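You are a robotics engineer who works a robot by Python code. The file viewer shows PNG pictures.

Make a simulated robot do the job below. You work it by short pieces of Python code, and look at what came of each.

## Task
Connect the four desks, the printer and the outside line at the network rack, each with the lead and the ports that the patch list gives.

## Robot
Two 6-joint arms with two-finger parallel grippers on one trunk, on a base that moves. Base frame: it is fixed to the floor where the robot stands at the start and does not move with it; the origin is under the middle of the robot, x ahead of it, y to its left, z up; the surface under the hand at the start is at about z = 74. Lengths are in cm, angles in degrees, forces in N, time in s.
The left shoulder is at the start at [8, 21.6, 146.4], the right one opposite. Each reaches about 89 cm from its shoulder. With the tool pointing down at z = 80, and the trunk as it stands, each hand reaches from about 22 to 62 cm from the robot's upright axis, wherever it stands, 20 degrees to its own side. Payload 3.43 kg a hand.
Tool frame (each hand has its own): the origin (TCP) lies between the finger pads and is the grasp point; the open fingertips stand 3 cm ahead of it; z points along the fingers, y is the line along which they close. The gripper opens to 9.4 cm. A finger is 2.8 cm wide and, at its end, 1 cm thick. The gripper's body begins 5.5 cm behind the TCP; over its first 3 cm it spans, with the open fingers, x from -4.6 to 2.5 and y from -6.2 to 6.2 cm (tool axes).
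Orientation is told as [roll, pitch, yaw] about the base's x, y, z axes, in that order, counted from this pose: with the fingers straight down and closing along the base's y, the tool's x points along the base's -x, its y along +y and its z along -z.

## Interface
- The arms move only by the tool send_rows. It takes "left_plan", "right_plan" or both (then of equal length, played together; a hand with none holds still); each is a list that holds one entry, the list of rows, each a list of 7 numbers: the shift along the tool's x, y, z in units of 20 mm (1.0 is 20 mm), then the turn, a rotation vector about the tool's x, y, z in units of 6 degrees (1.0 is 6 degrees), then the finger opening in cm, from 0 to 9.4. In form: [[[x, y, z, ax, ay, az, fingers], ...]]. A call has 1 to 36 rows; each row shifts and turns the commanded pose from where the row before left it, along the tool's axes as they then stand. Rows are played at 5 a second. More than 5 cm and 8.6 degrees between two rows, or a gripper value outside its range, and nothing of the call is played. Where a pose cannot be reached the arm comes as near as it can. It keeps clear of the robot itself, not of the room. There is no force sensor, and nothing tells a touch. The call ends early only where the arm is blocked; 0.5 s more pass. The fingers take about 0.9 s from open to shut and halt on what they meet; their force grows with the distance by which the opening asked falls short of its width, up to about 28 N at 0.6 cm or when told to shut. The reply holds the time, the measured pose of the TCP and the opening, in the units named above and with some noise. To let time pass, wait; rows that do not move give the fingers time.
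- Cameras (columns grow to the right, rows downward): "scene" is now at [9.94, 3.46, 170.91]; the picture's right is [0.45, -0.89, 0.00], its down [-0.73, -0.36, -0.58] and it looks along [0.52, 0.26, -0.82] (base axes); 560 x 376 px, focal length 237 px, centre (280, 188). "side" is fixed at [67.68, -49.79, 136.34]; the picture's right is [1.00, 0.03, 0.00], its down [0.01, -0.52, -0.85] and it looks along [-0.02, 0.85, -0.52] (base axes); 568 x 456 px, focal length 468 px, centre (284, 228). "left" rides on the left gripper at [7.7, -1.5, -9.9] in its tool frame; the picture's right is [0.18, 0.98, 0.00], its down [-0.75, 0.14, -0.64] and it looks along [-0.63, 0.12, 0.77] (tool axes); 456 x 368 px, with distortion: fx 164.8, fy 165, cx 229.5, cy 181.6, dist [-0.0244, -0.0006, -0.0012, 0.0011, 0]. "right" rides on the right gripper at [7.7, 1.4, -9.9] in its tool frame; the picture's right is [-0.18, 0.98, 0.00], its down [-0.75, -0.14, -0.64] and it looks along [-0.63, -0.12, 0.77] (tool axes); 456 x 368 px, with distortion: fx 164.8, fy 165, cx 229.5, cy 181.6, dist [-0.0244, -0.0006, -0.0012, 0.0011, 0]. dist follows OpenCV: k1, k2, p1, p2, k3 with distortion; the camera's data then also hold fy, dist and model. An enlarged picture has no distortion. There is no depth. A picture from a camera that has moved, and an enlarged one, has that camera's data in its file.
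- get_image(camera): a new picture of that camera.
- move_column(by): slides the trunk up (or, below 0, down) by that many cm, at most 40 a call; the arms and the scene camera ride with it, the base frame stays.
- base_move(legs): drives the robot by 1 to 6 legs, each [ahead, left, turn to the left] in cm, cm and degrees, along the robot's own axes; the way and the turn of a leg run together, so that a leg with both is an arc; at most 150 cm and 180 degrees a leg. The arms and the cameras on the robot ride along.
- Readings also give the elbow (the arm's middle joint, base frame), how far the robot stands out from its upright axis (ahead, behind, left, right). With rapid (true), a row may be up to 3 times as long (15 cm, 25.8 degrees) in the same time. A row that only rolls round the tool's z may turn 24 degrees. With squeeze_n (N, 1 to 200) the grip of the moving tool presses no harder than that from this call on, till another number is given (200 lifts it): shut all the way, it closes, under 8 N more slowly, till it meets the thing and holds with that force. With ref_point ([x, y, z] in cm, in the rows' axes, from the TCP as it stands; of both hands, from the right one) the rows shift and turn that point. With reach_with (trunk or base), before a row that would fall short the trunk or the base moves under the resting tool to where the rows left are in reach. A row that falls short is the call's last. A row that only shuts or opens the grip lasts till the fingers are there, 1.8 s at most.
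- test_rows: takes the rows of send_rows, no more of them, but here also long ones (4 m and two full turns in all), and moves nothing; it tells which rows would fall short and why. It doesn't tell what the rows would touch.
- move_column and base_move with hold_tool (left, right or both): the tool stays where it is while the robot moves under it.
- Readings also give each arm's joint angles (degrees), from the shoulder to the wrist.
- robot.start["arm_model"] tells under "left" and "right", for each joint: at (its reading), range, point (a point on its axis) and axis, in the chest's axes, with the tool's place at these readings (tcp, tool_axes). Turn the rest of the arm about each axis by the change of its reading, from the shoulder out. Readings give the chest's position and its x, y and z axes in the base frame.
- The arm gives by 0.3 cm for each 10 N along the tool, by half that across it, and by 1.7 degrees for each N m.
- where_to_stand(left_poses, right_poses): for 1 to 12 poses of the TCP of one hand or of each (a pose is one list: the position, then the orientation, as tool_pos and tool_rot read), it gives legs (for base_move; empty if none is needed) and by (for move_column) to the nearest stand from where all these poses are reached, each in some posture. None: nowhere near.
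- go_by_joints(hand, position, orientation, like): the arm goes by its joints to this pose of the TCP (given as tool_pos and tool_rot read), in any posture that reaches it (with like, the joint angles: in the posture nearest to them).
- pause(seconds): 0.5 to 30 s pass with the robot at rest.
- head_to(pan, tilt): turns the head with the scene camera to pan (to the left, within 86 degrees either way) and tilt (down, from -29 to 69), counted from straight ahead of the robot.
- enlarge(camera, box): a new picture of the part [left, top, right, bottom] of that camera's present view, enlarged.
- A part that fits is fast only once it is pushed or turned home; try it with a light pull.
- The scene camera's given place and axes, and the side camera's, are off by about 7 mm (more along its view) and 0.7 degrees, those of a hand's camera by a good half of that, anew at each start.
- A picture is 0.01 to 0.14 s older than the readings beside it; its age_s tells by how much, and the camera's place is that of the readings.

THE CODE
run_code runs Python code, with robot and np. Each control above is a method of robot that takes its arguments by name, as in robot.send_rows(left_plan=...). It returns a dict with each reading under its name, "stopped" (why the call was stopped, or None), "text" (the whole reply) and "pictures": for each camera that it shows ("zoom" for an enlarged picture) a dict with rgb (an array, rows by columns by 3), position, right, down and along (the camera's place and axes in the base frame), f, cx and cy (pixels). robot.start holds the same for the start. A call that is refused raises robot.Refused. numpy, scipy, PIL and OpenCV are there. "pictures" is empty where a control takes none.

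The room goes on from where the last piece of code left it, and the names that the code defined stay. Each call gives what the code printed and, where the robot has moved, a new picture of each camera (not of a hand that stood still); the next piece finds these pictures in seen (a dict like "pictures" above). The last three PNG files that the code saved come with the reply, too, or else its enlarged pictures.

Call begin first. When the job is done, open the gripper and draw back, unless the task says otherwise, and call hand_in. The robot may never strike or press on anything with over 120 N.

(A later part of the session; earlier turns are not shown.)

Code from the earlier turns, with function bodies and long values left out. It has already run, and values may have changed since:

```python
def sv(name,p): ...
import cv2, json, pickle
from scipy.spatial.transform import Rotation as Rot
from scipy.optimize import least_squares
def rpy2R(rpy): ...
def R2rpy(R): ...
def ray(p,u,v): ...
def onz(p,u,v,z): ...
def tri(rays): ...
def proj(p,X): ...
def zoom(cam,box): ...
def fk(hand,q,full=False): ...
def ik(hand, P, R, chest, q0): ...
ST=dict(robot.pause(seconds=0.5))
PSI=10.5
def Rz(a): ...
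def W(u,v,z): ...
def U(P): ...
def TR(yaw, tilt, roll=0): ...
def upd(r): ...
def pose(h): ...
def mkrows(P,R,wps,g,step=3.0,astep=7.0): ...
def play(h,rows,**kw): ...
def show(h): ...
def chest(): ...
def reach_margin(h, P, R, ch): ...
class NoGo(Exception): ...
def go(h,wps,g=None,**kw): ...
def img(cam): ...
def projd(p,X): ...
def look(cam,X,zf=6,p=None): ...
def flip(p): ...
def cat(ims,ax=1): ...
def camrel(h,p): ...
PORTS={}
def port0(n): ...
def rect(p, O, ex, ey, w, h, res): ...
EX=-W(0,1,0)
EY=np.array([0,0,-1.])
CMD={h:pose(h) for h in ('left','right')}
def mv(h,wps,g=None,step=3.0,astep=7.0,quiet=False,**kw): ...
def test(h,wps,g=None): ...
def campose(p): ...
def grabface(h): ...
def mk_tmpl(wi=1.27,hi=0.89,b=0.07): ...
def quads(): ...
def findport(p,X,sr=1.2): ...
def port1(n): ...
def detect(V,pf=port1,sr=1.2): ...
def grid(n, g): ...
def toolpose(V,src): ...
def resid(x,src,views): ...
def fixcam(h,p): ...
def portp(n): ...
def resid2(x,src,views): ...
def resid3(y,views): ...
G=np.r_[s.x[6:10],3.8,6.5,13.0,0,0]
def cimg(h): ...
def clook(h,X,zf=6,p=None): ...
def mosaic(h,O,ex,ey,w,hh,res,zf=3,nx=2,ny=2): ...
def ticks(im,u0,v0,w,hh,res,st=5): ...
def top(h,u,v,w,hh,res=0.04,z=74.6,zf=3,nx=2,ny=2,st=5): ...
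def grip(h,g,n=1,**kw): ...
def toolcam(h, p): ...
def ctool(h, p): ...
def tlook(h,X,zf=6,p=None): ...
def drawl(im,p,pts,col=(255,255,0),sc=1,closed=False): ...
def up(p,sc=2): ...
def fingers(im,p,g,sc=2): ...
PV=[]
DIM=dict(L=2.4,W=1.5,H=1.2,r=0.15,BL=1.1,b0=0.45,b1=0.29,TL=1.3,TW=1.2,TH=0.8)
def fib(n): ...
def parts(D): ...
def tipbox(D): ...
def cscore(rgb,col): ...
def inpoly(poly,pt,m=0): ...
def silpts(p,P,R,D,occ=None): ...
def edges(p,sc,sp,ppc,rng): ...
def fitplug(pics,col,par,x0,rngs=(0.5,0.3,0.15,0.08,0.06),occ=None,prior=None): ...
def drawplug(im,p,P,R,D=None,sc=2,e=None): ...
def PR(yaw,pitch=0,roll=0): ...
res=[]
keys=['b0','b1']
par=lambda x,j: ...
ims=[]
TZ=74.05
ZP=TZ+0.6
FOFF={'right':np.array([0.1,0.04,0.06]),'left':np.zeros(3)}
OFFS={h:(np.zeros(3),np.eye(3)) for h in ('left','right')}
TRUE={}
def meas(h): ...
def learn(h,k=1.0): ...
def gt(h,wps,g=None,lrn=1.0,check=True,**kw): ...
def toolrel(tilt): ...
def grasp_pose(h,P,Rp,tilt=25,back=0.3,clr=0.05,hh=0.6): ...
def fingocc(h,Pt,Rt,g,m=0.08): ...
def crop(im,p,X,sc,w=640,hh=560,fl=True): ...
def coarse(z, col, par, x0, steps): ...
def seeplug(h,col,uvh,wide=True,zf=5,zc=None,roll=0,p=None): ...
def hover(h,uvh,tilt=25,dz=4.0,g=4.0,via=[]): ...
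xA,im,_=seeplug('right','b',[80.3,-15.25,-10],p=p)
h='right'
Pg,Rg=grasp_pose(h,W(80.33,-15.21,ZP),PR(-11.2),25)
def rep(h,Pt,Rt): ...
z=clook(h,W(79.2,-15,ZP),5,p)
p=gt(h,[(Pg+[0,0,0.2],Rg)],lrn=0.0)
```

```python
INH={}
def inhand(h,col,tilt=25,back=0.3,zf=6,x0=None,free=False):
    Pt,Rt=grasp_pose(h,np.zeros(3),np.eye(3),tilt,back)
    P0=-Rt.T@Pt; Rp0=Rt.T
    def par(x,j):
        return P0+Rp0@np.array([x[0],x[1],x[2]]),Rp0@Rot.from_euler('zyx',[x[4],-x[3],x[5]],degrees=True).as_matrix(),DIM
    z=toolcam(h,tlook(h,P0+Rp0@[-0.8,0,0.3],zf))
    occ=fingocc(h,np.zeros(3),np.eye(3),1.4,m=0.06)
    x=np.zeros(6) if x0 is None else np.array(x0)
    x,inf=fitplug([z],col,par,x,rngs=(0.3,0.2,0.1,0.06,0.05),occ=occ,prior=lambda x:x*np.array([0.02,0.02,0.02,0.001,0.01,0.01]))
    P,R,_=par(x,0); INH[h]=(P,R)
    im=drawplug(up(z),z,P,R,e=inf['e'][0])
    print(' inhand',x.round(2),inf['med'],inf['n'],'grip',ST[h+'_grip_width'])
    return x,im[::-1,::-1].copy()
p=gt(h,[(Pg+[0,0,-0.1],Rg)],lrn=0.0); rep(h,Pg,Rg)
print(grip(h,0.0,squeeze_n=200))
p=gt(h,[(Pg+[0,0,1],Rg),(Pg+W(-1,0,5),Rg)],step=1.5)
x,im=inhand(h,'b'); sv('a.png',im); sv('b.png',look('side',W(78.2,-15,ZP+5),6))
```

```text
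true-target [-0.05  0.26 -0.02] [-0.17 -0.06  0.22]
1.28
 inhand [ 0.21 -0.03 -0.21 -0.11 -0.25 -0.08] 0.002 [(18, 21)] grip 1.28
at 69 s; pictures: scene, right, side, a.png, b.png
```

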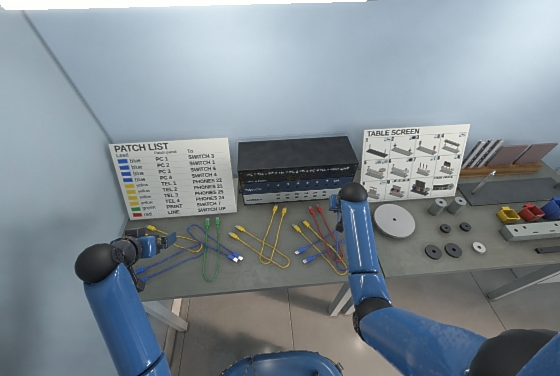

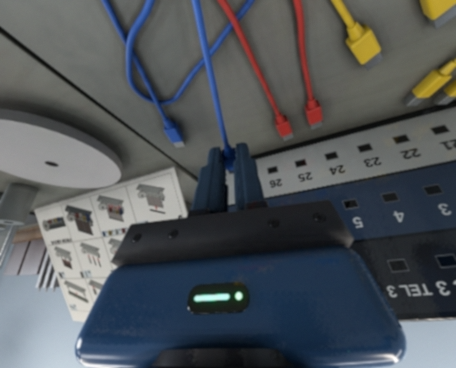

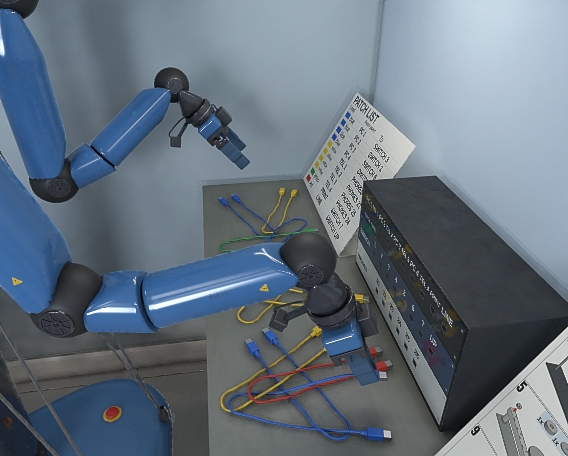

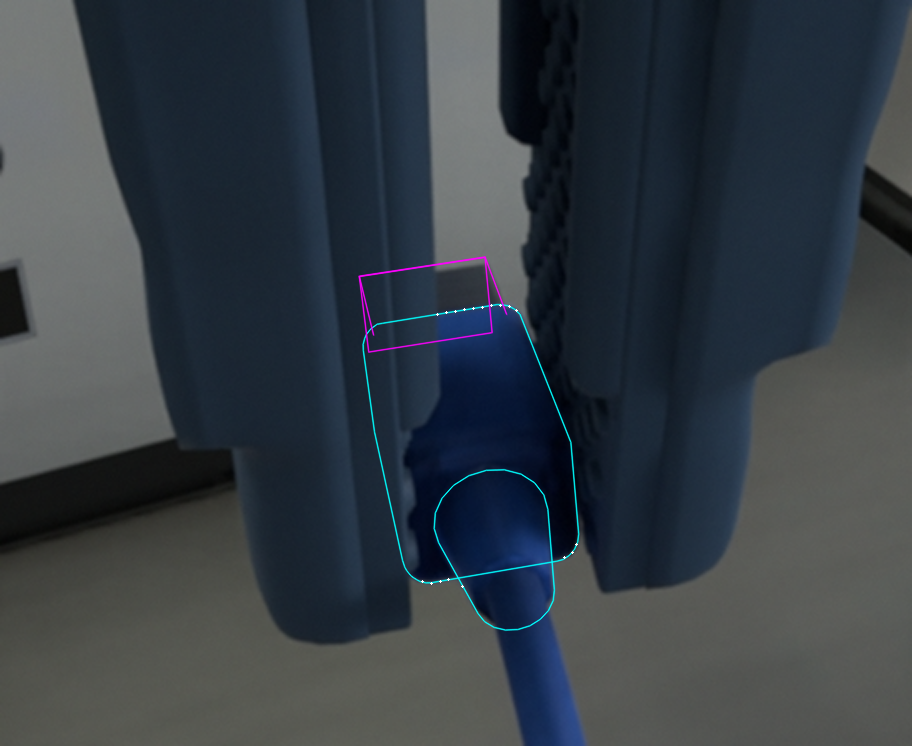

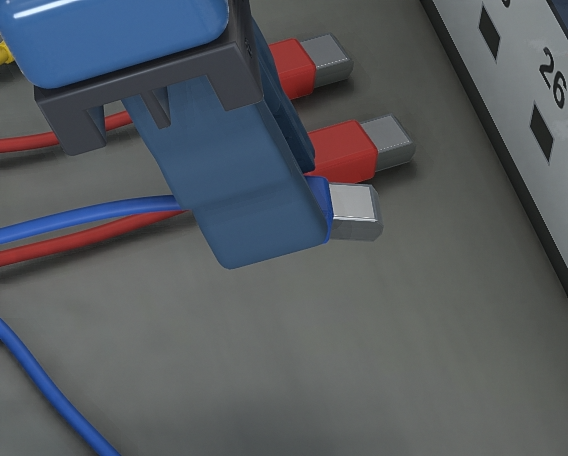

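```python
SIDE0=img('side')
SM=np.zeros(6)
def fixside(p,m=None):
    m=SM if m is None else m
    c,Rc=campose(SIDE0); Rn=Rot.from_rotvec(np.radians(m[3:])).as_matrix()@Rc
    q=dict(p); q['position']=c+m[:3]; q['right'],q['down'],q['along']=Rn.T; return q
def slook(X,zf=6): return fixside(look('side',X,zf,fixside(SIDE0)))
SZ=[look('side',W(86.86,v,z),5,SIDE0) for v,z in [(-14,88),(-10,80),(0,89),(2,80),(12,87)]]
ims=[]
for z in SZ[:3]:
    im=up(z,1).copy()
    for n in PORTS:
        X=portp(n); drawl(im,z,[X+a*EX*0.65+b*EY*0.45 for a,b in [(-1,-1),(1,-1),(1,1),(-1,1)]],(0,255,0),1,True)
    ims.append(im)
sv('a.png',cat(ims))
```

```text
at 69 s; pictures: a.png
```

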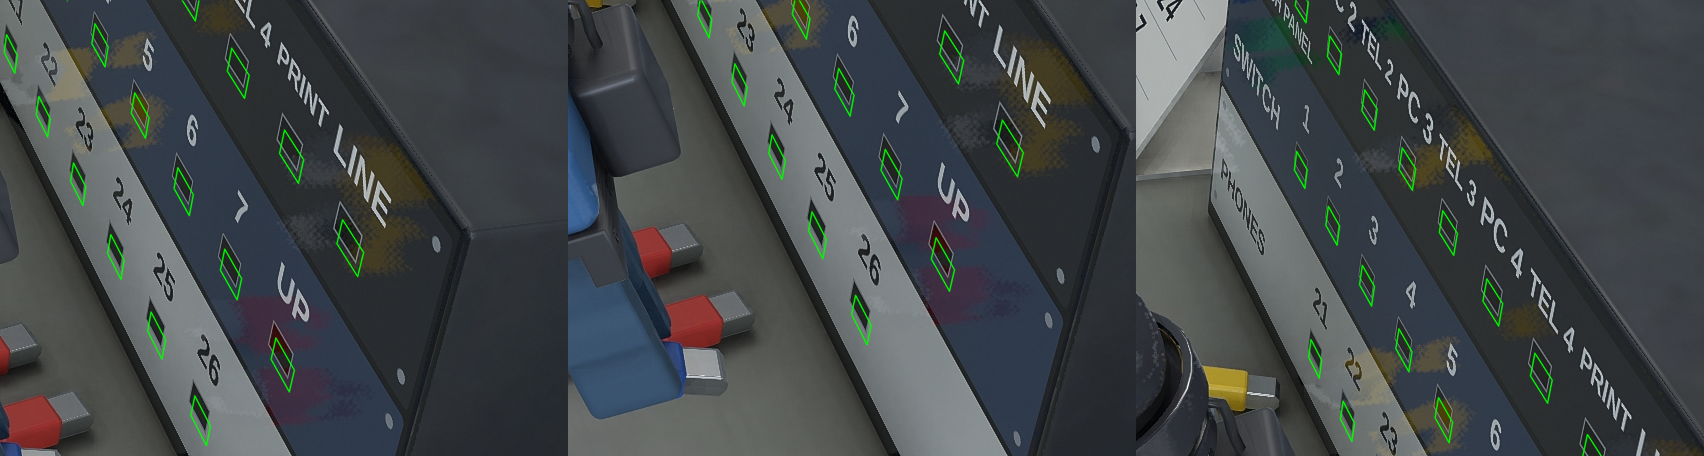

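```python
for it,sr in enumerate((0.9,0.3)):
    obs=[]
    for z in SZ:
        zz=fixside(z)
        for n in PORTS:
            uv=projd(zz,portp(n))
            if not(20<uv[0]<548 and 30<uv[1]<426): continue
            f=findport(zz,portp(n),sr)
            if f is None or f[1]<8 or f[1]<0.4*f[2]: continue
            obs.append((z,n,projd(zz,f[0])))
    f=lambda m:np.r_[np.concatenate([projd(fixside(z,m),portp(n))-uv for z,n,uv in obs]),m[:3]/0.7*0.3,m[3:]/0.7*0.3]
    s=least_squares(f,SM,loss='cauchy',f_scale=0.7); SM=s.x; print(len(obs),SM.round(3),np.median(np.abs(s.fun)),np.abs(s.fun).max())
def tipmodel(D=DIM,c=0.13,cl=0.22):
    a,b,L=D['TW']/2,D['TH']/2,D['TL']
    return a,b,L,c,cl
def drawtip(im,p,P,R,sc=2,col=(255,0,255)):
    a,b,L,c,cl=tipmodel(); T=lambda q:np.array(q)@R.T+P
    drawl(im,p,T([[0,-a,b],[L,-a,b],[L,a,b],[0,a,b]]),col,sc)
    drawl(im,p,T([[0,-a,-b],[L,-a,-b],[L,-a,b]]),col,sc)
    drawl(im,p,T([[L,-a,-b],[L+cl,-a+c,-b+c],[L+cl,-a+c,b-c],[L+cl,a-c,b-c],[L,a,b]]),col,sc)
def drawport(im,p,n,sc=2,col=(0,255,0)):
    X=portp(n); drawl(im,p,[X+a*EX*0.65+b*EY*0.45 for a,b in [(-1,-1),(1,-1),(1,1),(-1,1)]],col,sc,True)
Pt,Rt,p=meas('right'); Pp=Pt+Rt@INH['right'][0]; Rp=Rt@INH['right'][1]
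z=slook(Pp); im=up(z,4); drawtip(im,z,Pp,Rp,4)
for sg in (-1,):
    drawl(im,z,(np.array([[1.4,sg*1.65,1],[1.4,sg*1.65,3],[-1.4,sg*1.65,3],[-1.4,sg*1.65,1]])+FOFF['right'])@Rt.T+Pt,(255,255,0),4)
drawl(im,z,(np.array([[-1.4,-.65,3],[-1.4,-.65,0]])+FOFF['right'])@Rt.T+Pt,(255,255,0),4)
drawl(im,z,(np.array([[-1.4,.65,3],[-1.4,.65,0]])+FOFF['right'])@Rt.T+Pt,(255,255,0),4)
sv('a.png',crop(im,z,Pp,4,1000,800,False))
```

```text
58 [-0.16 -0.67 -0.08  0.06 -0.07 -0.01] 0.01889228410124133 0.2854244041328395
58 [-0.16 -0.67 -0.08  0.06 -0.07 -0.01] 0.02354386436917366 0.2853044594901603
at 69 s; pictures: a.png
```

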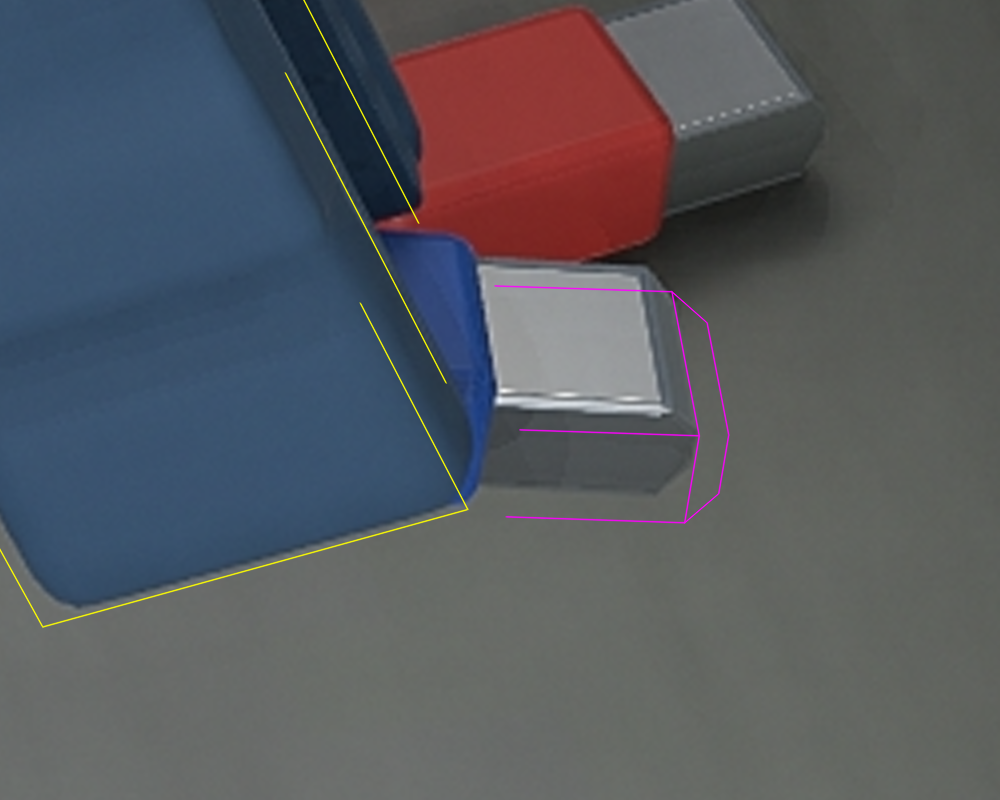

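```python
def plugtool(h,P,Rp):
    Pi,Ri=INH[h]; Rt=Rp@Ri.T; return P-Rt@Pi,Rt
def nominal(h,tilt=25,back=0.3):
    Pt,Rt=grasp_pose(h,np.zeros(3),np.eye(3),tilt,back); INH[h]=(-Rt.T@Pt,Rt.T)
def carry(h,pts,**kw):
    return gt(h,[plugtool(h,W(*q[:3]),PR(*q[3:])) for q in pts],**kw)
nominal('right')
p=carry('right',[(74,-18,81,-20),(66,-22,79,-30)],step=1.5)
sv('a.png',zoom('side',[150,300,420,456]))
```

```text
at 71 s; pictures: scene, right, side, a.png
```

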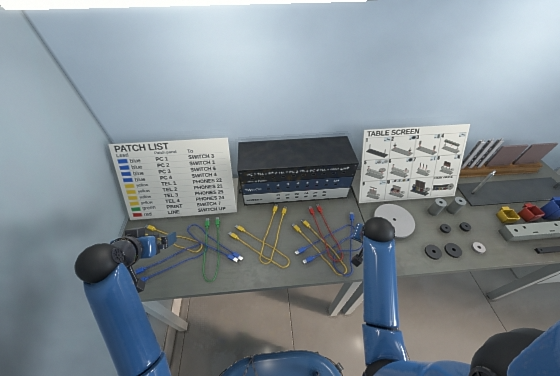

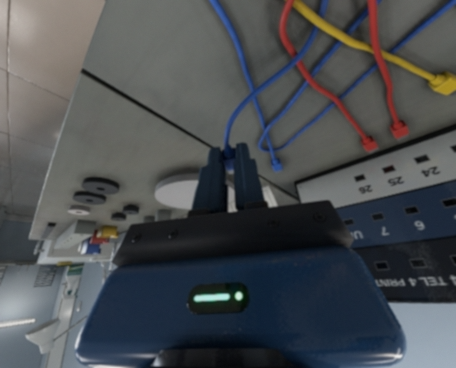

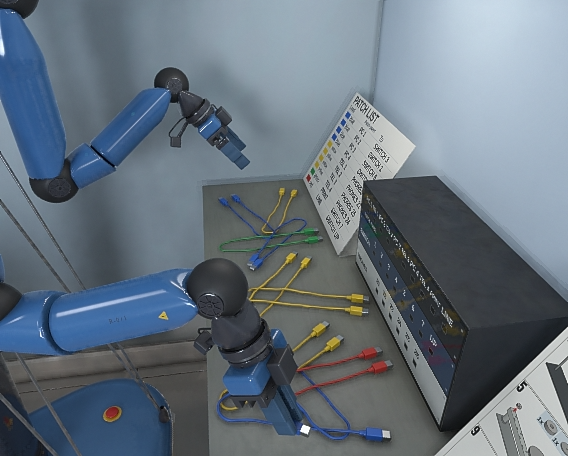

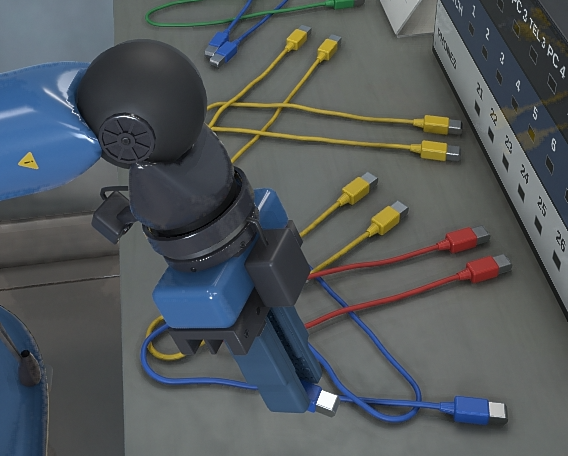

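```python
p=carry('right',[(66,-22,ZP+0.1,-30)],step=1.5,lrn=0)
grip('right',3.0)
P,R=TRUE['right']; p=gt('right',[(P+[0,0,4],R)])
xA,im1,_=seeplug('right','b',[66,-22,-30],p=p)
P,R=TRUE['right']
p=hover('right',[83.1,-8.86,10.8],g=4.0,dz=3,via=[(P+[0,0,3],R)])
xR,im2,_=seeplug('right','r',[83.1,-8.86,10.8],p=p,wide=False)
sv('a.png',cat([im1,im2]))
```

```text
plug [ 67.02 -22.52  10.47] 0.01 [(31, 103)] | free [ 66.79 -22.21  20.88  74.86   2.33  13.25] 0.002
 plug [82.93 -8.88 11.04] 0.006 [(91, 91)] | free [83.12 -8.87 11.29 74.5   0.4   0.42] 0.004
at 76 s; pictures: scene, right, side, a.png
```

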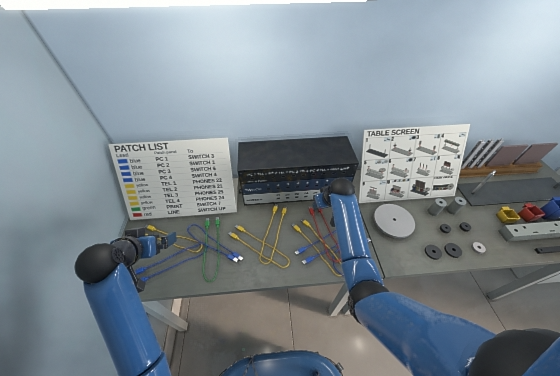

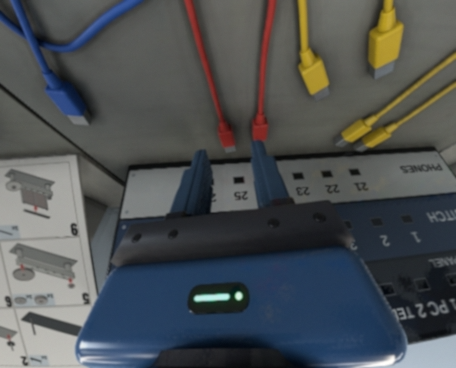

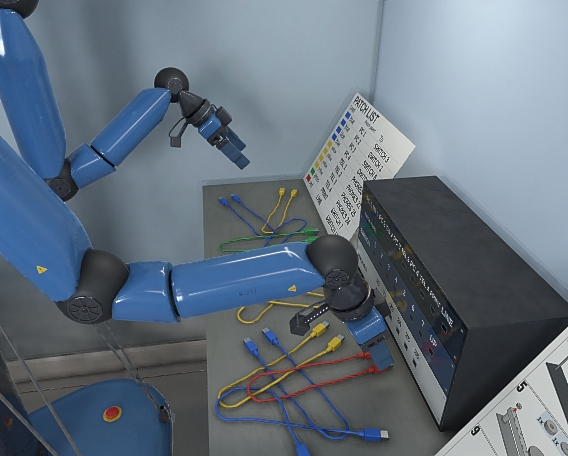

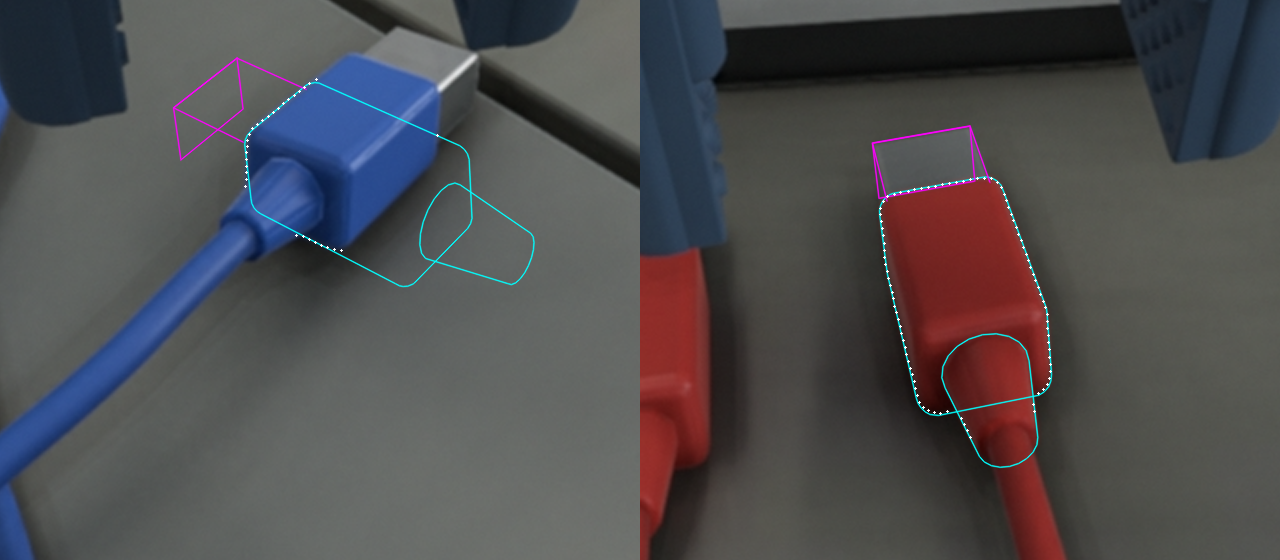

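```python
for col,g0 in (('y',[76.4,-2.0,32]),('r',[82.3,-5.55,11]),('y',[83.2,5.0,-18])):
    X=W(g0[0],g0[1],ZP)+PR(g0[2])@[-1.2,0,0]
    zs=[clook('right',X,5),slook(X)]
    par=lambda x,j:(W(x[0],x[1],x[3]),PR(x[2]),DIM)
    x,s=coarse(zs[0],col,par,g0+[ZP],[np.arange(-1.2,1.21,0.3),np.arange(-0.9,0.91,0.3),np.arange(-15,16,7.5)])
    x,inf=fitplug(zs,col,par,x,rngs=(0.3,0.15,0.1,0.08)); print(x,inf['med'],inf['n'])
def descend(h,x,tilt=25,g=2.4,back=0.3,dz=-0.1,zc=None,pitch=0,hh=0.6):
    zc=ZP if zc is None else zc
    Pg,Rg=grasp_pose(h,W(x[0],x[1],zc),PR(x[2],pitch),tilt,back,hh=hh)
    gt(h,[(Pg+[0,0,2.0],Rg)],g=g,lrn=0.6); grip(h,g)
    p=gt(h,[(Pg+[0,0,dz],Rg)],step=1.0,lrn=0); rep(h,Pg,Rg)
    z=clook(h,W(x[0],x[1],zc)+PR(x[2])@[-1.2,0,0],5,p)
    return crop(up(z),z,W(x[0],x[1],zc)+PR(x[2])@[-1.2,0,0.5],2,760,620)
im=descend('right',[83.0,-8.88,11.1]); sv('a.png',cat([im,slook(W(82,-8.9,75.5))]))
```

```text
[76.79 -1.66 40.27 74.26] 0.012 [(106, 106), (91, 91)]
[82.55 -5.5   7.92 74.4 ] 0.008 [(84, 91), (40, 102)]
[ 83.25   5.   -20.    74.54] 0.005 [(134, 134), (8, 107)]
  true-target [-0.06 -0.09 -0.06] [-0.01 -0.25 -0.02]
at 78 s; pictures: scene, right, side, a.png
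```

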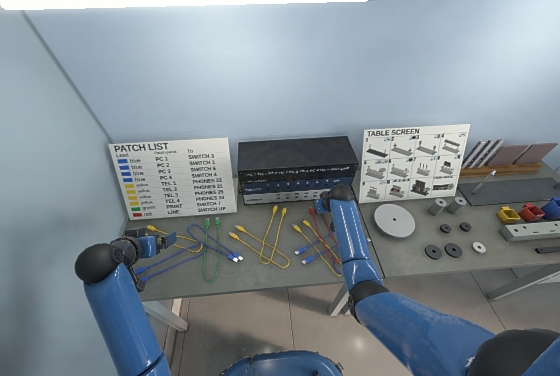

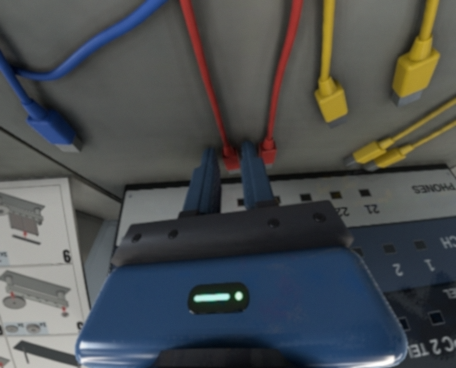

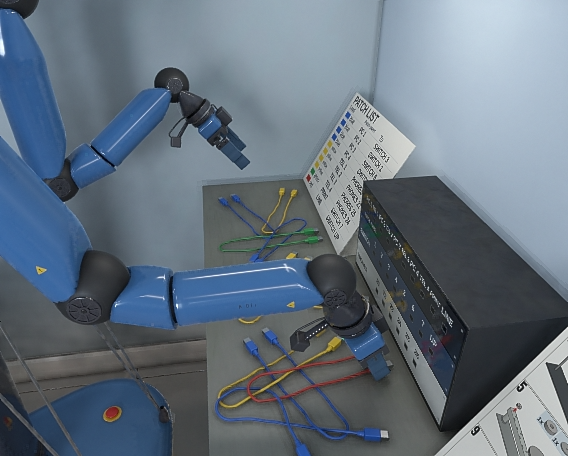

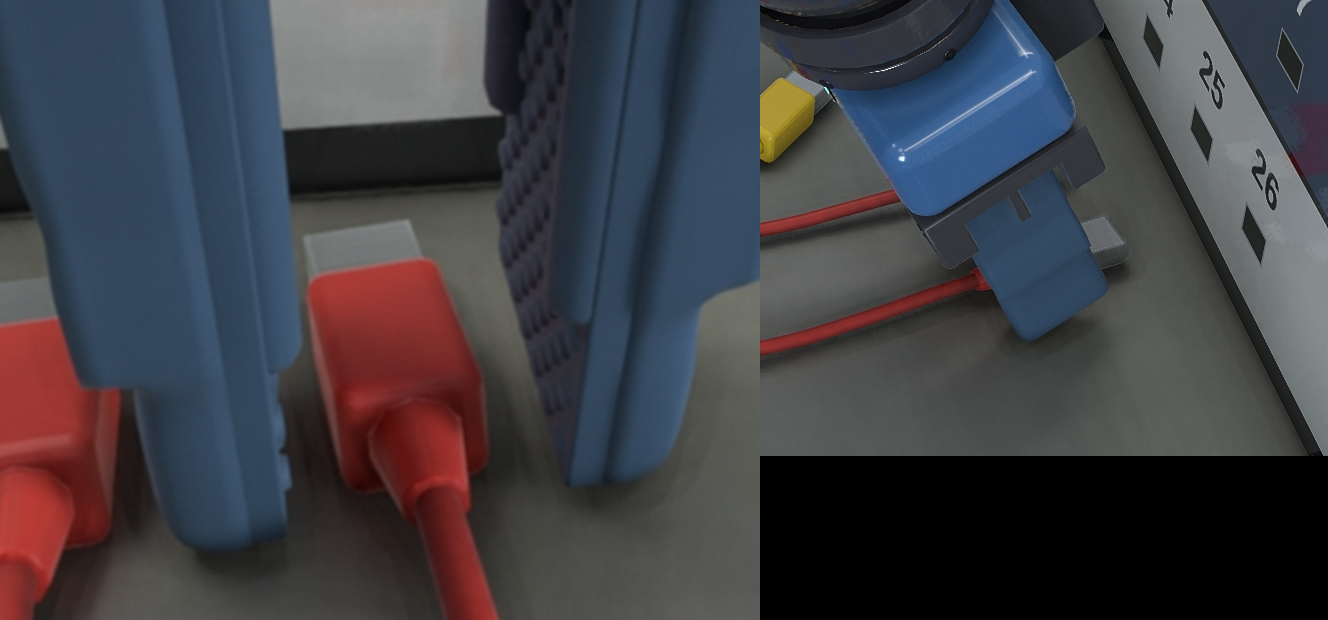

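```python
from scipy.optimize import minimize
RF=Rz(PSI+G[3])   # rack axes: x into the face
USED=set()
def shiftcam(p,d):
    q=dict(p); c,Rc=campose(p); Rn=Rot.from_rotvec(np.radians(d[3:])).as_matrix()@Rc
    q['position']=c+d[:3]; q['right'],q['down'],q['along']=Rn.T; return q
def rackfix(h,p,X):
    obs=[]
    for dv in (-4.5,4.5):
        z=clook(h,X+W(0,dv,1.5),3,p)
        for n in PORTS:
            if n in USED: continue
            uv=projd(z,portp(n))
            if not(15<uv[0]<z['rgb'].shape[1]-15 and 15<uv[1]<z['rgb'].shape[0]-15): continue
            f=findport(z,portp(n),0.35)
            if f is None or f[1]<7 or f[1]<0.5*f[2] or abs(f[3])>0.09 or abs(f[4])>0.07: continue
            obs.append((z,n,projd(z,f[0])))
    if not obs: return np.zeros(6),0,0
    f=lambda d:np.r_[np.concatenate([(projd(shiftcam(z,d),portp(n))-uv)/0.4 for z,n,uv in obs]),d[:3]/0.07,d[3:]/0.08]
    s=least_squares(f,np.zeros(6),loss='soft_l1',f_scale=1.5)
    return s.x,len(obs),round(float(np.median(np.abs(s.fun[:-6]))*0.4),2)
def seg(a,b,n): 
    a,b=np.array(a,float),np.array(b,float); t=np.linspace(0.1,0.9,n)[:,None]; return a+(b-a)*t,np.tile(b-a,(n,1))
def tipedges(kind):
    a,b,L,c,cl=tipmodel()
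    if kind=='side': E=[seg([.1,a,b],[L,a,b],10),seg([.1,-a,b],[L,-a,b],10),seg([.15,-a,-b],[L,-a,-b],10),seg([L,-a,b],[L,a,b],8),seg([L,-a,b],[L,-a,-b],4),seg([L+cl,-a+c,b-c],[L+cl,a-c,b-c],8),seg([L+cl,-a+c,b-c],[L+cl,-a+c,-b+c],3)]
    if kind=='right': E=[seg([L,-a,b],[L,-0.03,b],16),seg([0.45,-a,b],[L,-a,b],14)]
    if kind=='left': E=[seg([L,a,b],[L,0.03,b],16),seg([0.45,a,b],[L,a,b],14)]
    return np.concatenate([e[0] for e in E]),np.concatenate([e[1] for e in E])
def gradim(p,s):
    a=cv2.GaussianBlur(np.log(p['rgb'].astype(np.float32)+15),(0,0),s)
    return cv2.Sobel(a,cv2.CV_32F,1,0)/8,cv2.Sobel(a,cv2.CV_32F,0,1)/8
def tipscore(views,P,R):
    tot=0
    for p,(gx,gy),(X,T) in views:
        uv=projd(p,X@R.T+P); t=projd(p,(X+0.01*T)@R.T+P)-uv; t/=np.linalg.norm(t,axis=1)[:,None]
        m=(uv-0.5).astype(np.float32)[None]
        ax=cv2.remap(gx,m[...,0],m[...,1],cv2.INTER_LINEAR)[0]; ay=cv2.remap(gy,m[...,0],m[...,1],cv2.INTER_LINEAR)[0]
        gn=np.linalg.norm(ax*t[:,1:2]-ay*t[:,0:1],axis=1); gt_=np.linalg.norm(ax*t[:,0:1]+ay*t[:,1:2],axis=1)
        g=np.clip(gn-0.7*gt_,0,None); tot+=(g/(g+0.06)).sum()
    return tot
def fittip(pics,P0,R0_,rng=0.3,sig=(0.25,0.1,0.2,3.0)):
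    import itertools
    piv=np.array([1.0,0,0])
    def par(x):
        R=R0_@Rot.from_euler('y',-x[3],degrees=True).as_matrix(); return P0+R0_@(piv+x[:3])-R@piv,R
    pri=lambda x:0.5*((x/np.array(sig))**2).sum()
    V=[(p,gradim(p,1.6 if k=='side' else 2.5),tipedges(k)) for k,p in pics]
    c=[]
    for d in itertools.product(np.arange(-rng,rng+.01,0.06),np.arange(-0.18,0.19,0.06),np.arange(-rng,rng+.01,0.06)):
        x=np.r_[d,0]; c.append((tipscore(V,*par(x))-pri(x),x))
    c.sort(key=lambda a:-a[0]); V=[(p,gradim(p,0.9 if k=='side' else 1.3),tipedges(k)) for k,p in pics]; best=None
    for _,x in c[:6]:
        s=minimize(lambda x:pri(x)-tipscore(V,*par(x)),x,method='Nelder-Mead',options=dict(initial_simplex=np.r_[[x],x+np.diag([.03,.03,.03,1.5])],xatol=2e-3,fatol=1e-2))
        if best is None or s.fun<best.fun: best=s
    return best.x,par(best.x),round(-best.fun,1)
def seetip(h,port,side=True,update=True,**kw):
    p=cimg(h); X=portp(port); d,n,e=rackfix(h,p,X)
    Pt,Rt=ctool(h,shiftcam(p,d)); P0=Pt+Rt@INH[h][0]; R0_=Rt@INH[h][1]
    zh=shiftcam(clook(h,P0+R0_@[0.5,0,0.3],6,p),d); zs=slook(P0+R0_@[0.5,0,0])
    x,(P,R),sc=fittip([(h,zh)]+([('side',zs)] if side else []),P0,R0_,**kw)
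    if update: INH[h]=(Rt.T@(P-Pt),Rt.T@R)
    TRUE[h]=(Pt,Rt)
    tip=RF.T@(P+R@[1.35,0,0]-X); ang=Rot.from_matrix(RF.T@R).as_euler('ZYX',degrees=True)*[1,-1,1]
    print(' ports',n,e,'camfix',U(d[:3]),'| fit',x,sc,'| tip-port',tip,'yaw,pitch,roll',ang)
    a=up(zh,2); drawtip(a,zh,P,R,2); drawport(a,zh,port,2); b=up(zs,3); drawtip(b,zs,P,R,3); drawport(b,zs,port,3)
    return P,R,cat([crop(a,zh,P+R@[0.8,0,0.3],2,520,520),crop(b,zs,P+R@[0.8,0,0],3,640,520,False)])
def prepose(port,gap,dz=0,dv=0): return portp(port)+RF@[-(1.35+gap),dv,dz],RF
print(grip('right',0.0)); nominal('right')
p=carry('right',[(83,-8.88,ZP+1.5,11),(81.5,-11,81,5)],step=1.5)
p=gt('right',[plugtool('right',*prepose('UP',1.0))],step=1.5)
P,R,im=seetip('right','UP'); sv('a.png',im)
```

```text
1.26
 ports 4 0.11 camfix [ 0.04 -0.02 -0.06] | fit [ 0.02 -0.01 -0.05 -0.23] 50.2 | tip-port [-0.92 -0.22 -0.15] yaw,pitch,roll [-0.06 -0.    0.18]
at 82 s; pictures: scene, right, side, a.png
```

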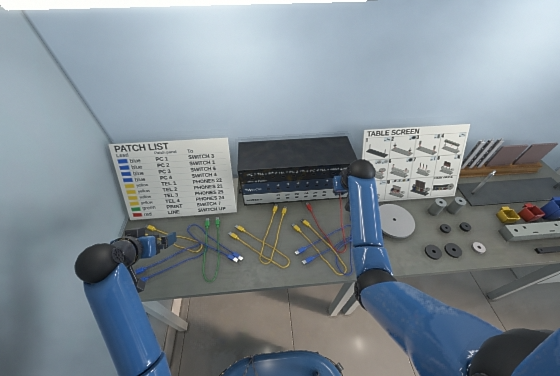

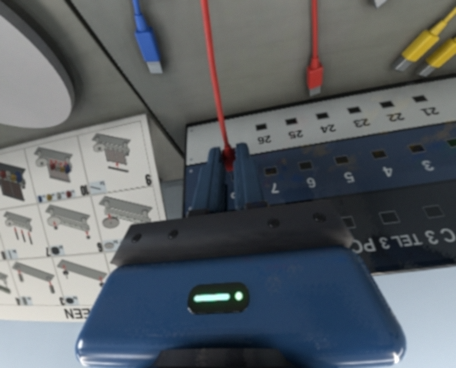

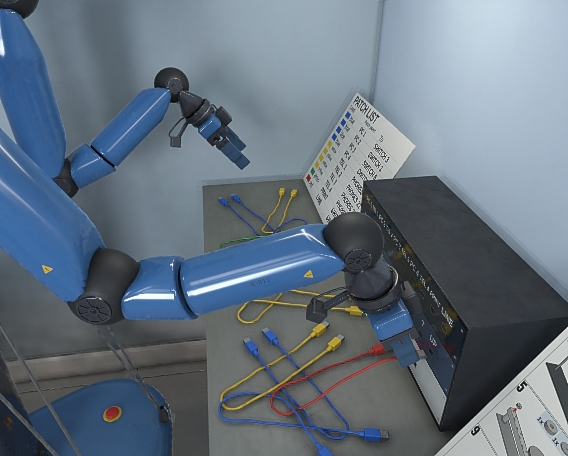

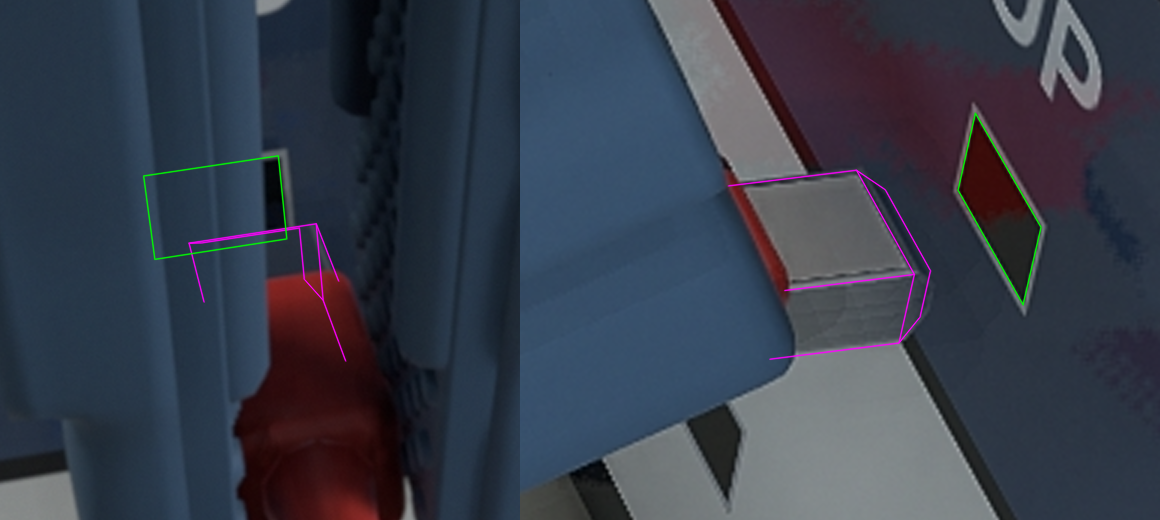

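```python
def nudge(h,d,rot=None,piv=None,step=0.5,**kw):
    P,R=CMD[h]
    if rot is not None: P=piv+rot@(P-piv); R=rot@R
    return mv(h,[(P+d,R)],step=step,quiet=True,**kw)
def align(h,port,P,R,gap):
    tip=P+R@[1.35,0,0]; tgt=portp(port)+RF@[-gap,0,0]
    nudge(h,tgt-tip,RF@R.T,tip)
align('right','UP',P,R,0.5)
P,R,im1=seetip('right','UP')
align('right','UP',P,R,0.2)
P,R,im2=seetip('right','UP'); sv('a.png',cat([im1,im2],0))
```

```text
ports 4 0.08 camfix [ 0.13 -0.03  0.07] | fit [ 0.05 -0.03 -0.08  0.12] 57.5 | tip-port [-0.4  -0.06  0.02] yaw,pitch,roll [-0.07  0.22  0.18]
 ports 4 0.05 camfix [0.01 0.   0.04] | fit [-0.08 -0.06  0.1   0.56] 59.2 | tip-port [-0.26 -0.02  0.04] yaw,pitch,roll [-0.05  0.69 -0.36]
at 84 s; pictures: scene, right, side, a.png
```

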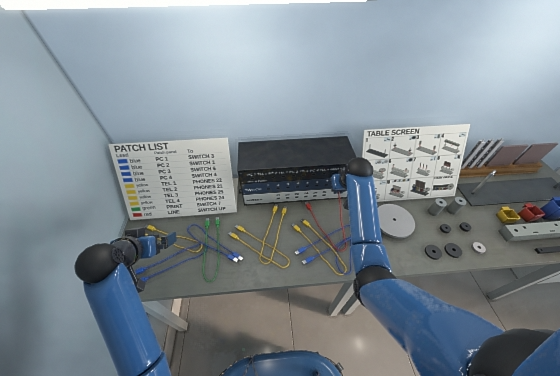

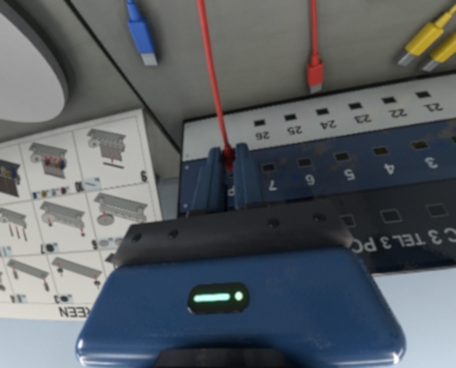

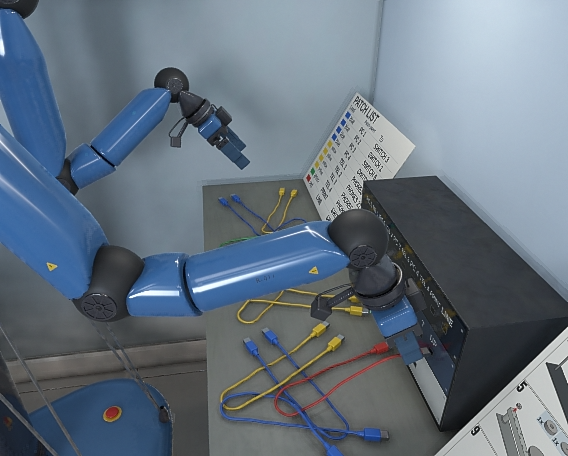

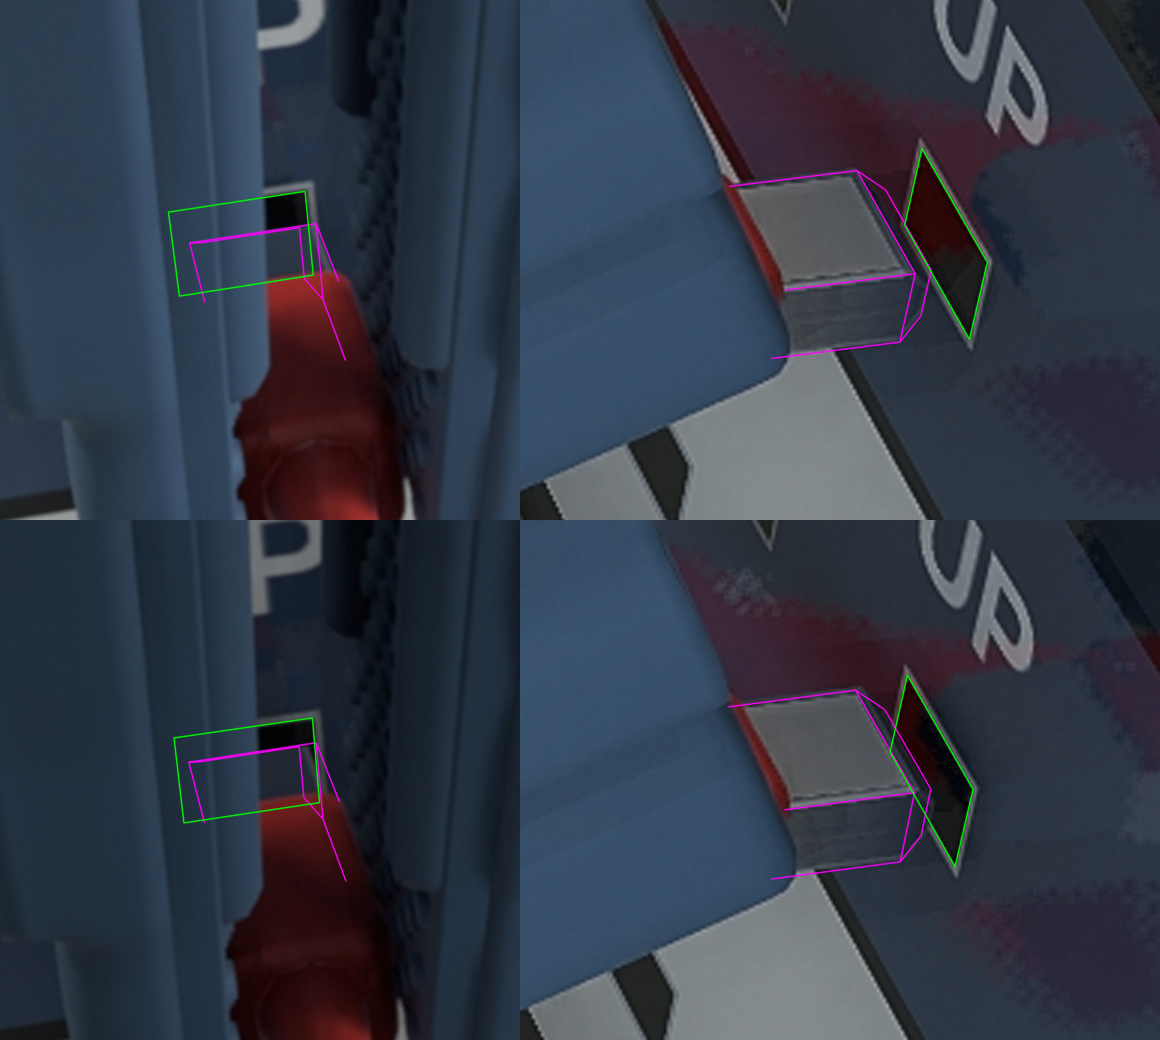

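```python
def depth(h,port,lab=''):
    p=cimg(h); X=portp(port); d,n,e=rackfix(h,p,X); Pt,Rt=ctool(h,shiftcam(p,d)); TRUE[h]=(Pt,Rt)
    P=Pt+Rt@INH[h][0]; R=Rt@INH[h][1]; sh=RF.T@(P-X); ang=Rot.from_matrix(RF.T@R).as_euler('ZYX',degrees=True)*[1,-1,1]
    print(' ',lab,'shoulder-port',sh,ang,'n',n,'grip',ST[h+'_grip_width'])
    return sh
nominal('right'); INH['right']=(INH['right'][0]+INH['right'][1]@[0,0,-0.04],INH['right'][1])
s0=depth('right','UP','start'); tot=0; ims=[]
for st in (0.6,0.5,0.3,0.2,0.2):
    nudge('right',RF@[st,0,0],step=0.2); tot+=st
    s=depth('right','UP','cmd %.2f'%(s0[0]+tot)); 
    z=slook(portp('UP')); ims.append(crop(up(z,2),z,portp('UP')-RF[:,0]*0.7,2,360,360,False))
    if s0[0]+tot-s[0]>0.3: break
sv('a.png',cat(ims))
```

```text
start shoulder-port [-1.62  0.09  0.04] [-0.05  0.25 -0.36] n 4 grip 1.26
  cmd -1.02 shoulder-port [-1.18  0.04  0.08] [-0.03  0.24 -0.43] n 2 grip 1.26
  cmd -0.52 shoulder-port [-0.78 -0.01  0.11] [-0.2  -0.15 -0.42] n 2 grip 1.26
  cmd -0.22 shoulder-port [-0.58  0.02  0.08] [-0.12 -0.51 -0.37] n 2 grip 1.26
at 87 s; pictures: scene, right, side, a.png
```

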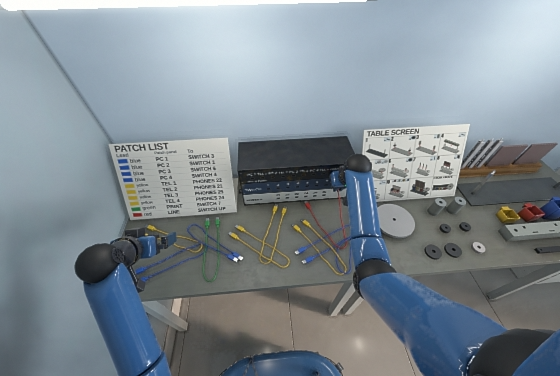

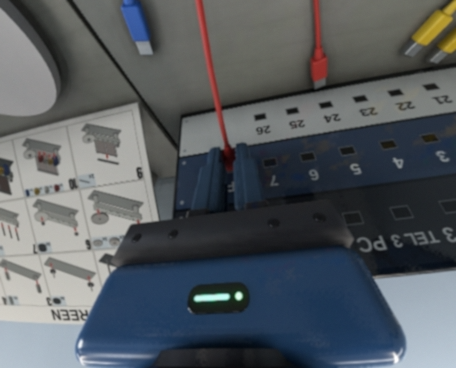

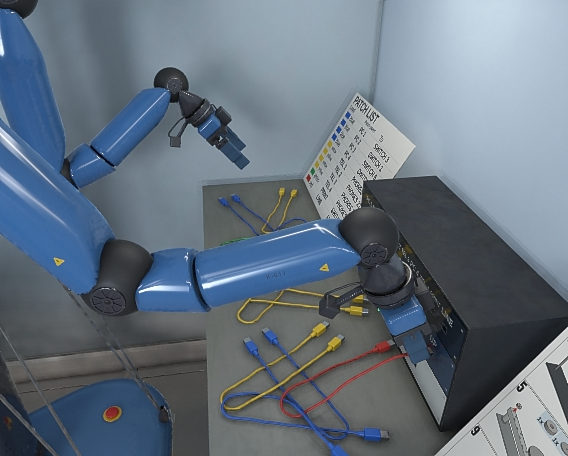

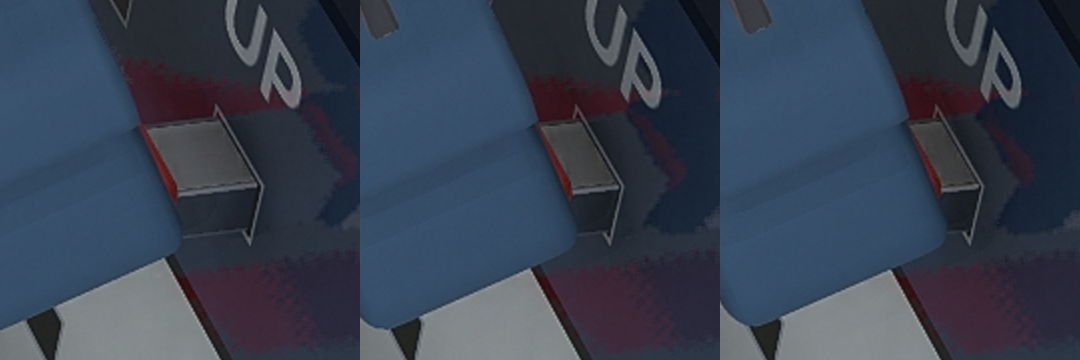

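```python
ims=[]
for st in (0.2,0.2,0.2,0.2,0.15):
    nudge('right',RF@[st,0,0],step=0.2); tot+=st
    s=depth('right','UP','cmd %.2f'%(s0[0]+tot)); 
    z=slook(portp('UP')); ims.append(crop(up(z,2),z,portp('UP')-RF[:,0]*0.7,2,360,360,False))
    if s0[0]+tot-s[0]>0.7: break
z=toolcam('right',tlook('right',[0,0,3],6))
sv('a.png',cat(ims)); sv('b.png',up(z)[::-1,::-1])
```

```text
cmd -0.02 shoulder-port [-0.51  0.02  0.07] [-0.1  -0.56 -0.33] n 2 grip 1.26
  cmd 0.18 shoulder-port [-0.2   0.02  0.09] [-0.13 -0.44 -0.36] n 2 grip 1.26
  cmd 0.38 shoulder-port [-0.11  0.02  0.1 ] [-0.08 -0.56 -0.44] n 2 grip 1.26
  cmd 0.58 shoulder-port [-0.06  0.04  0.07] [-0.11 -0.87 -0.39] n 2 grip 1.26
  cmd 0.73 shoulder-port [-0.09  0.02  0.09] [-0.09 -1.18 -0.36] n 2 grip 1.26
at 89 s; pictures: scene, right, side, a.png, b.png
```

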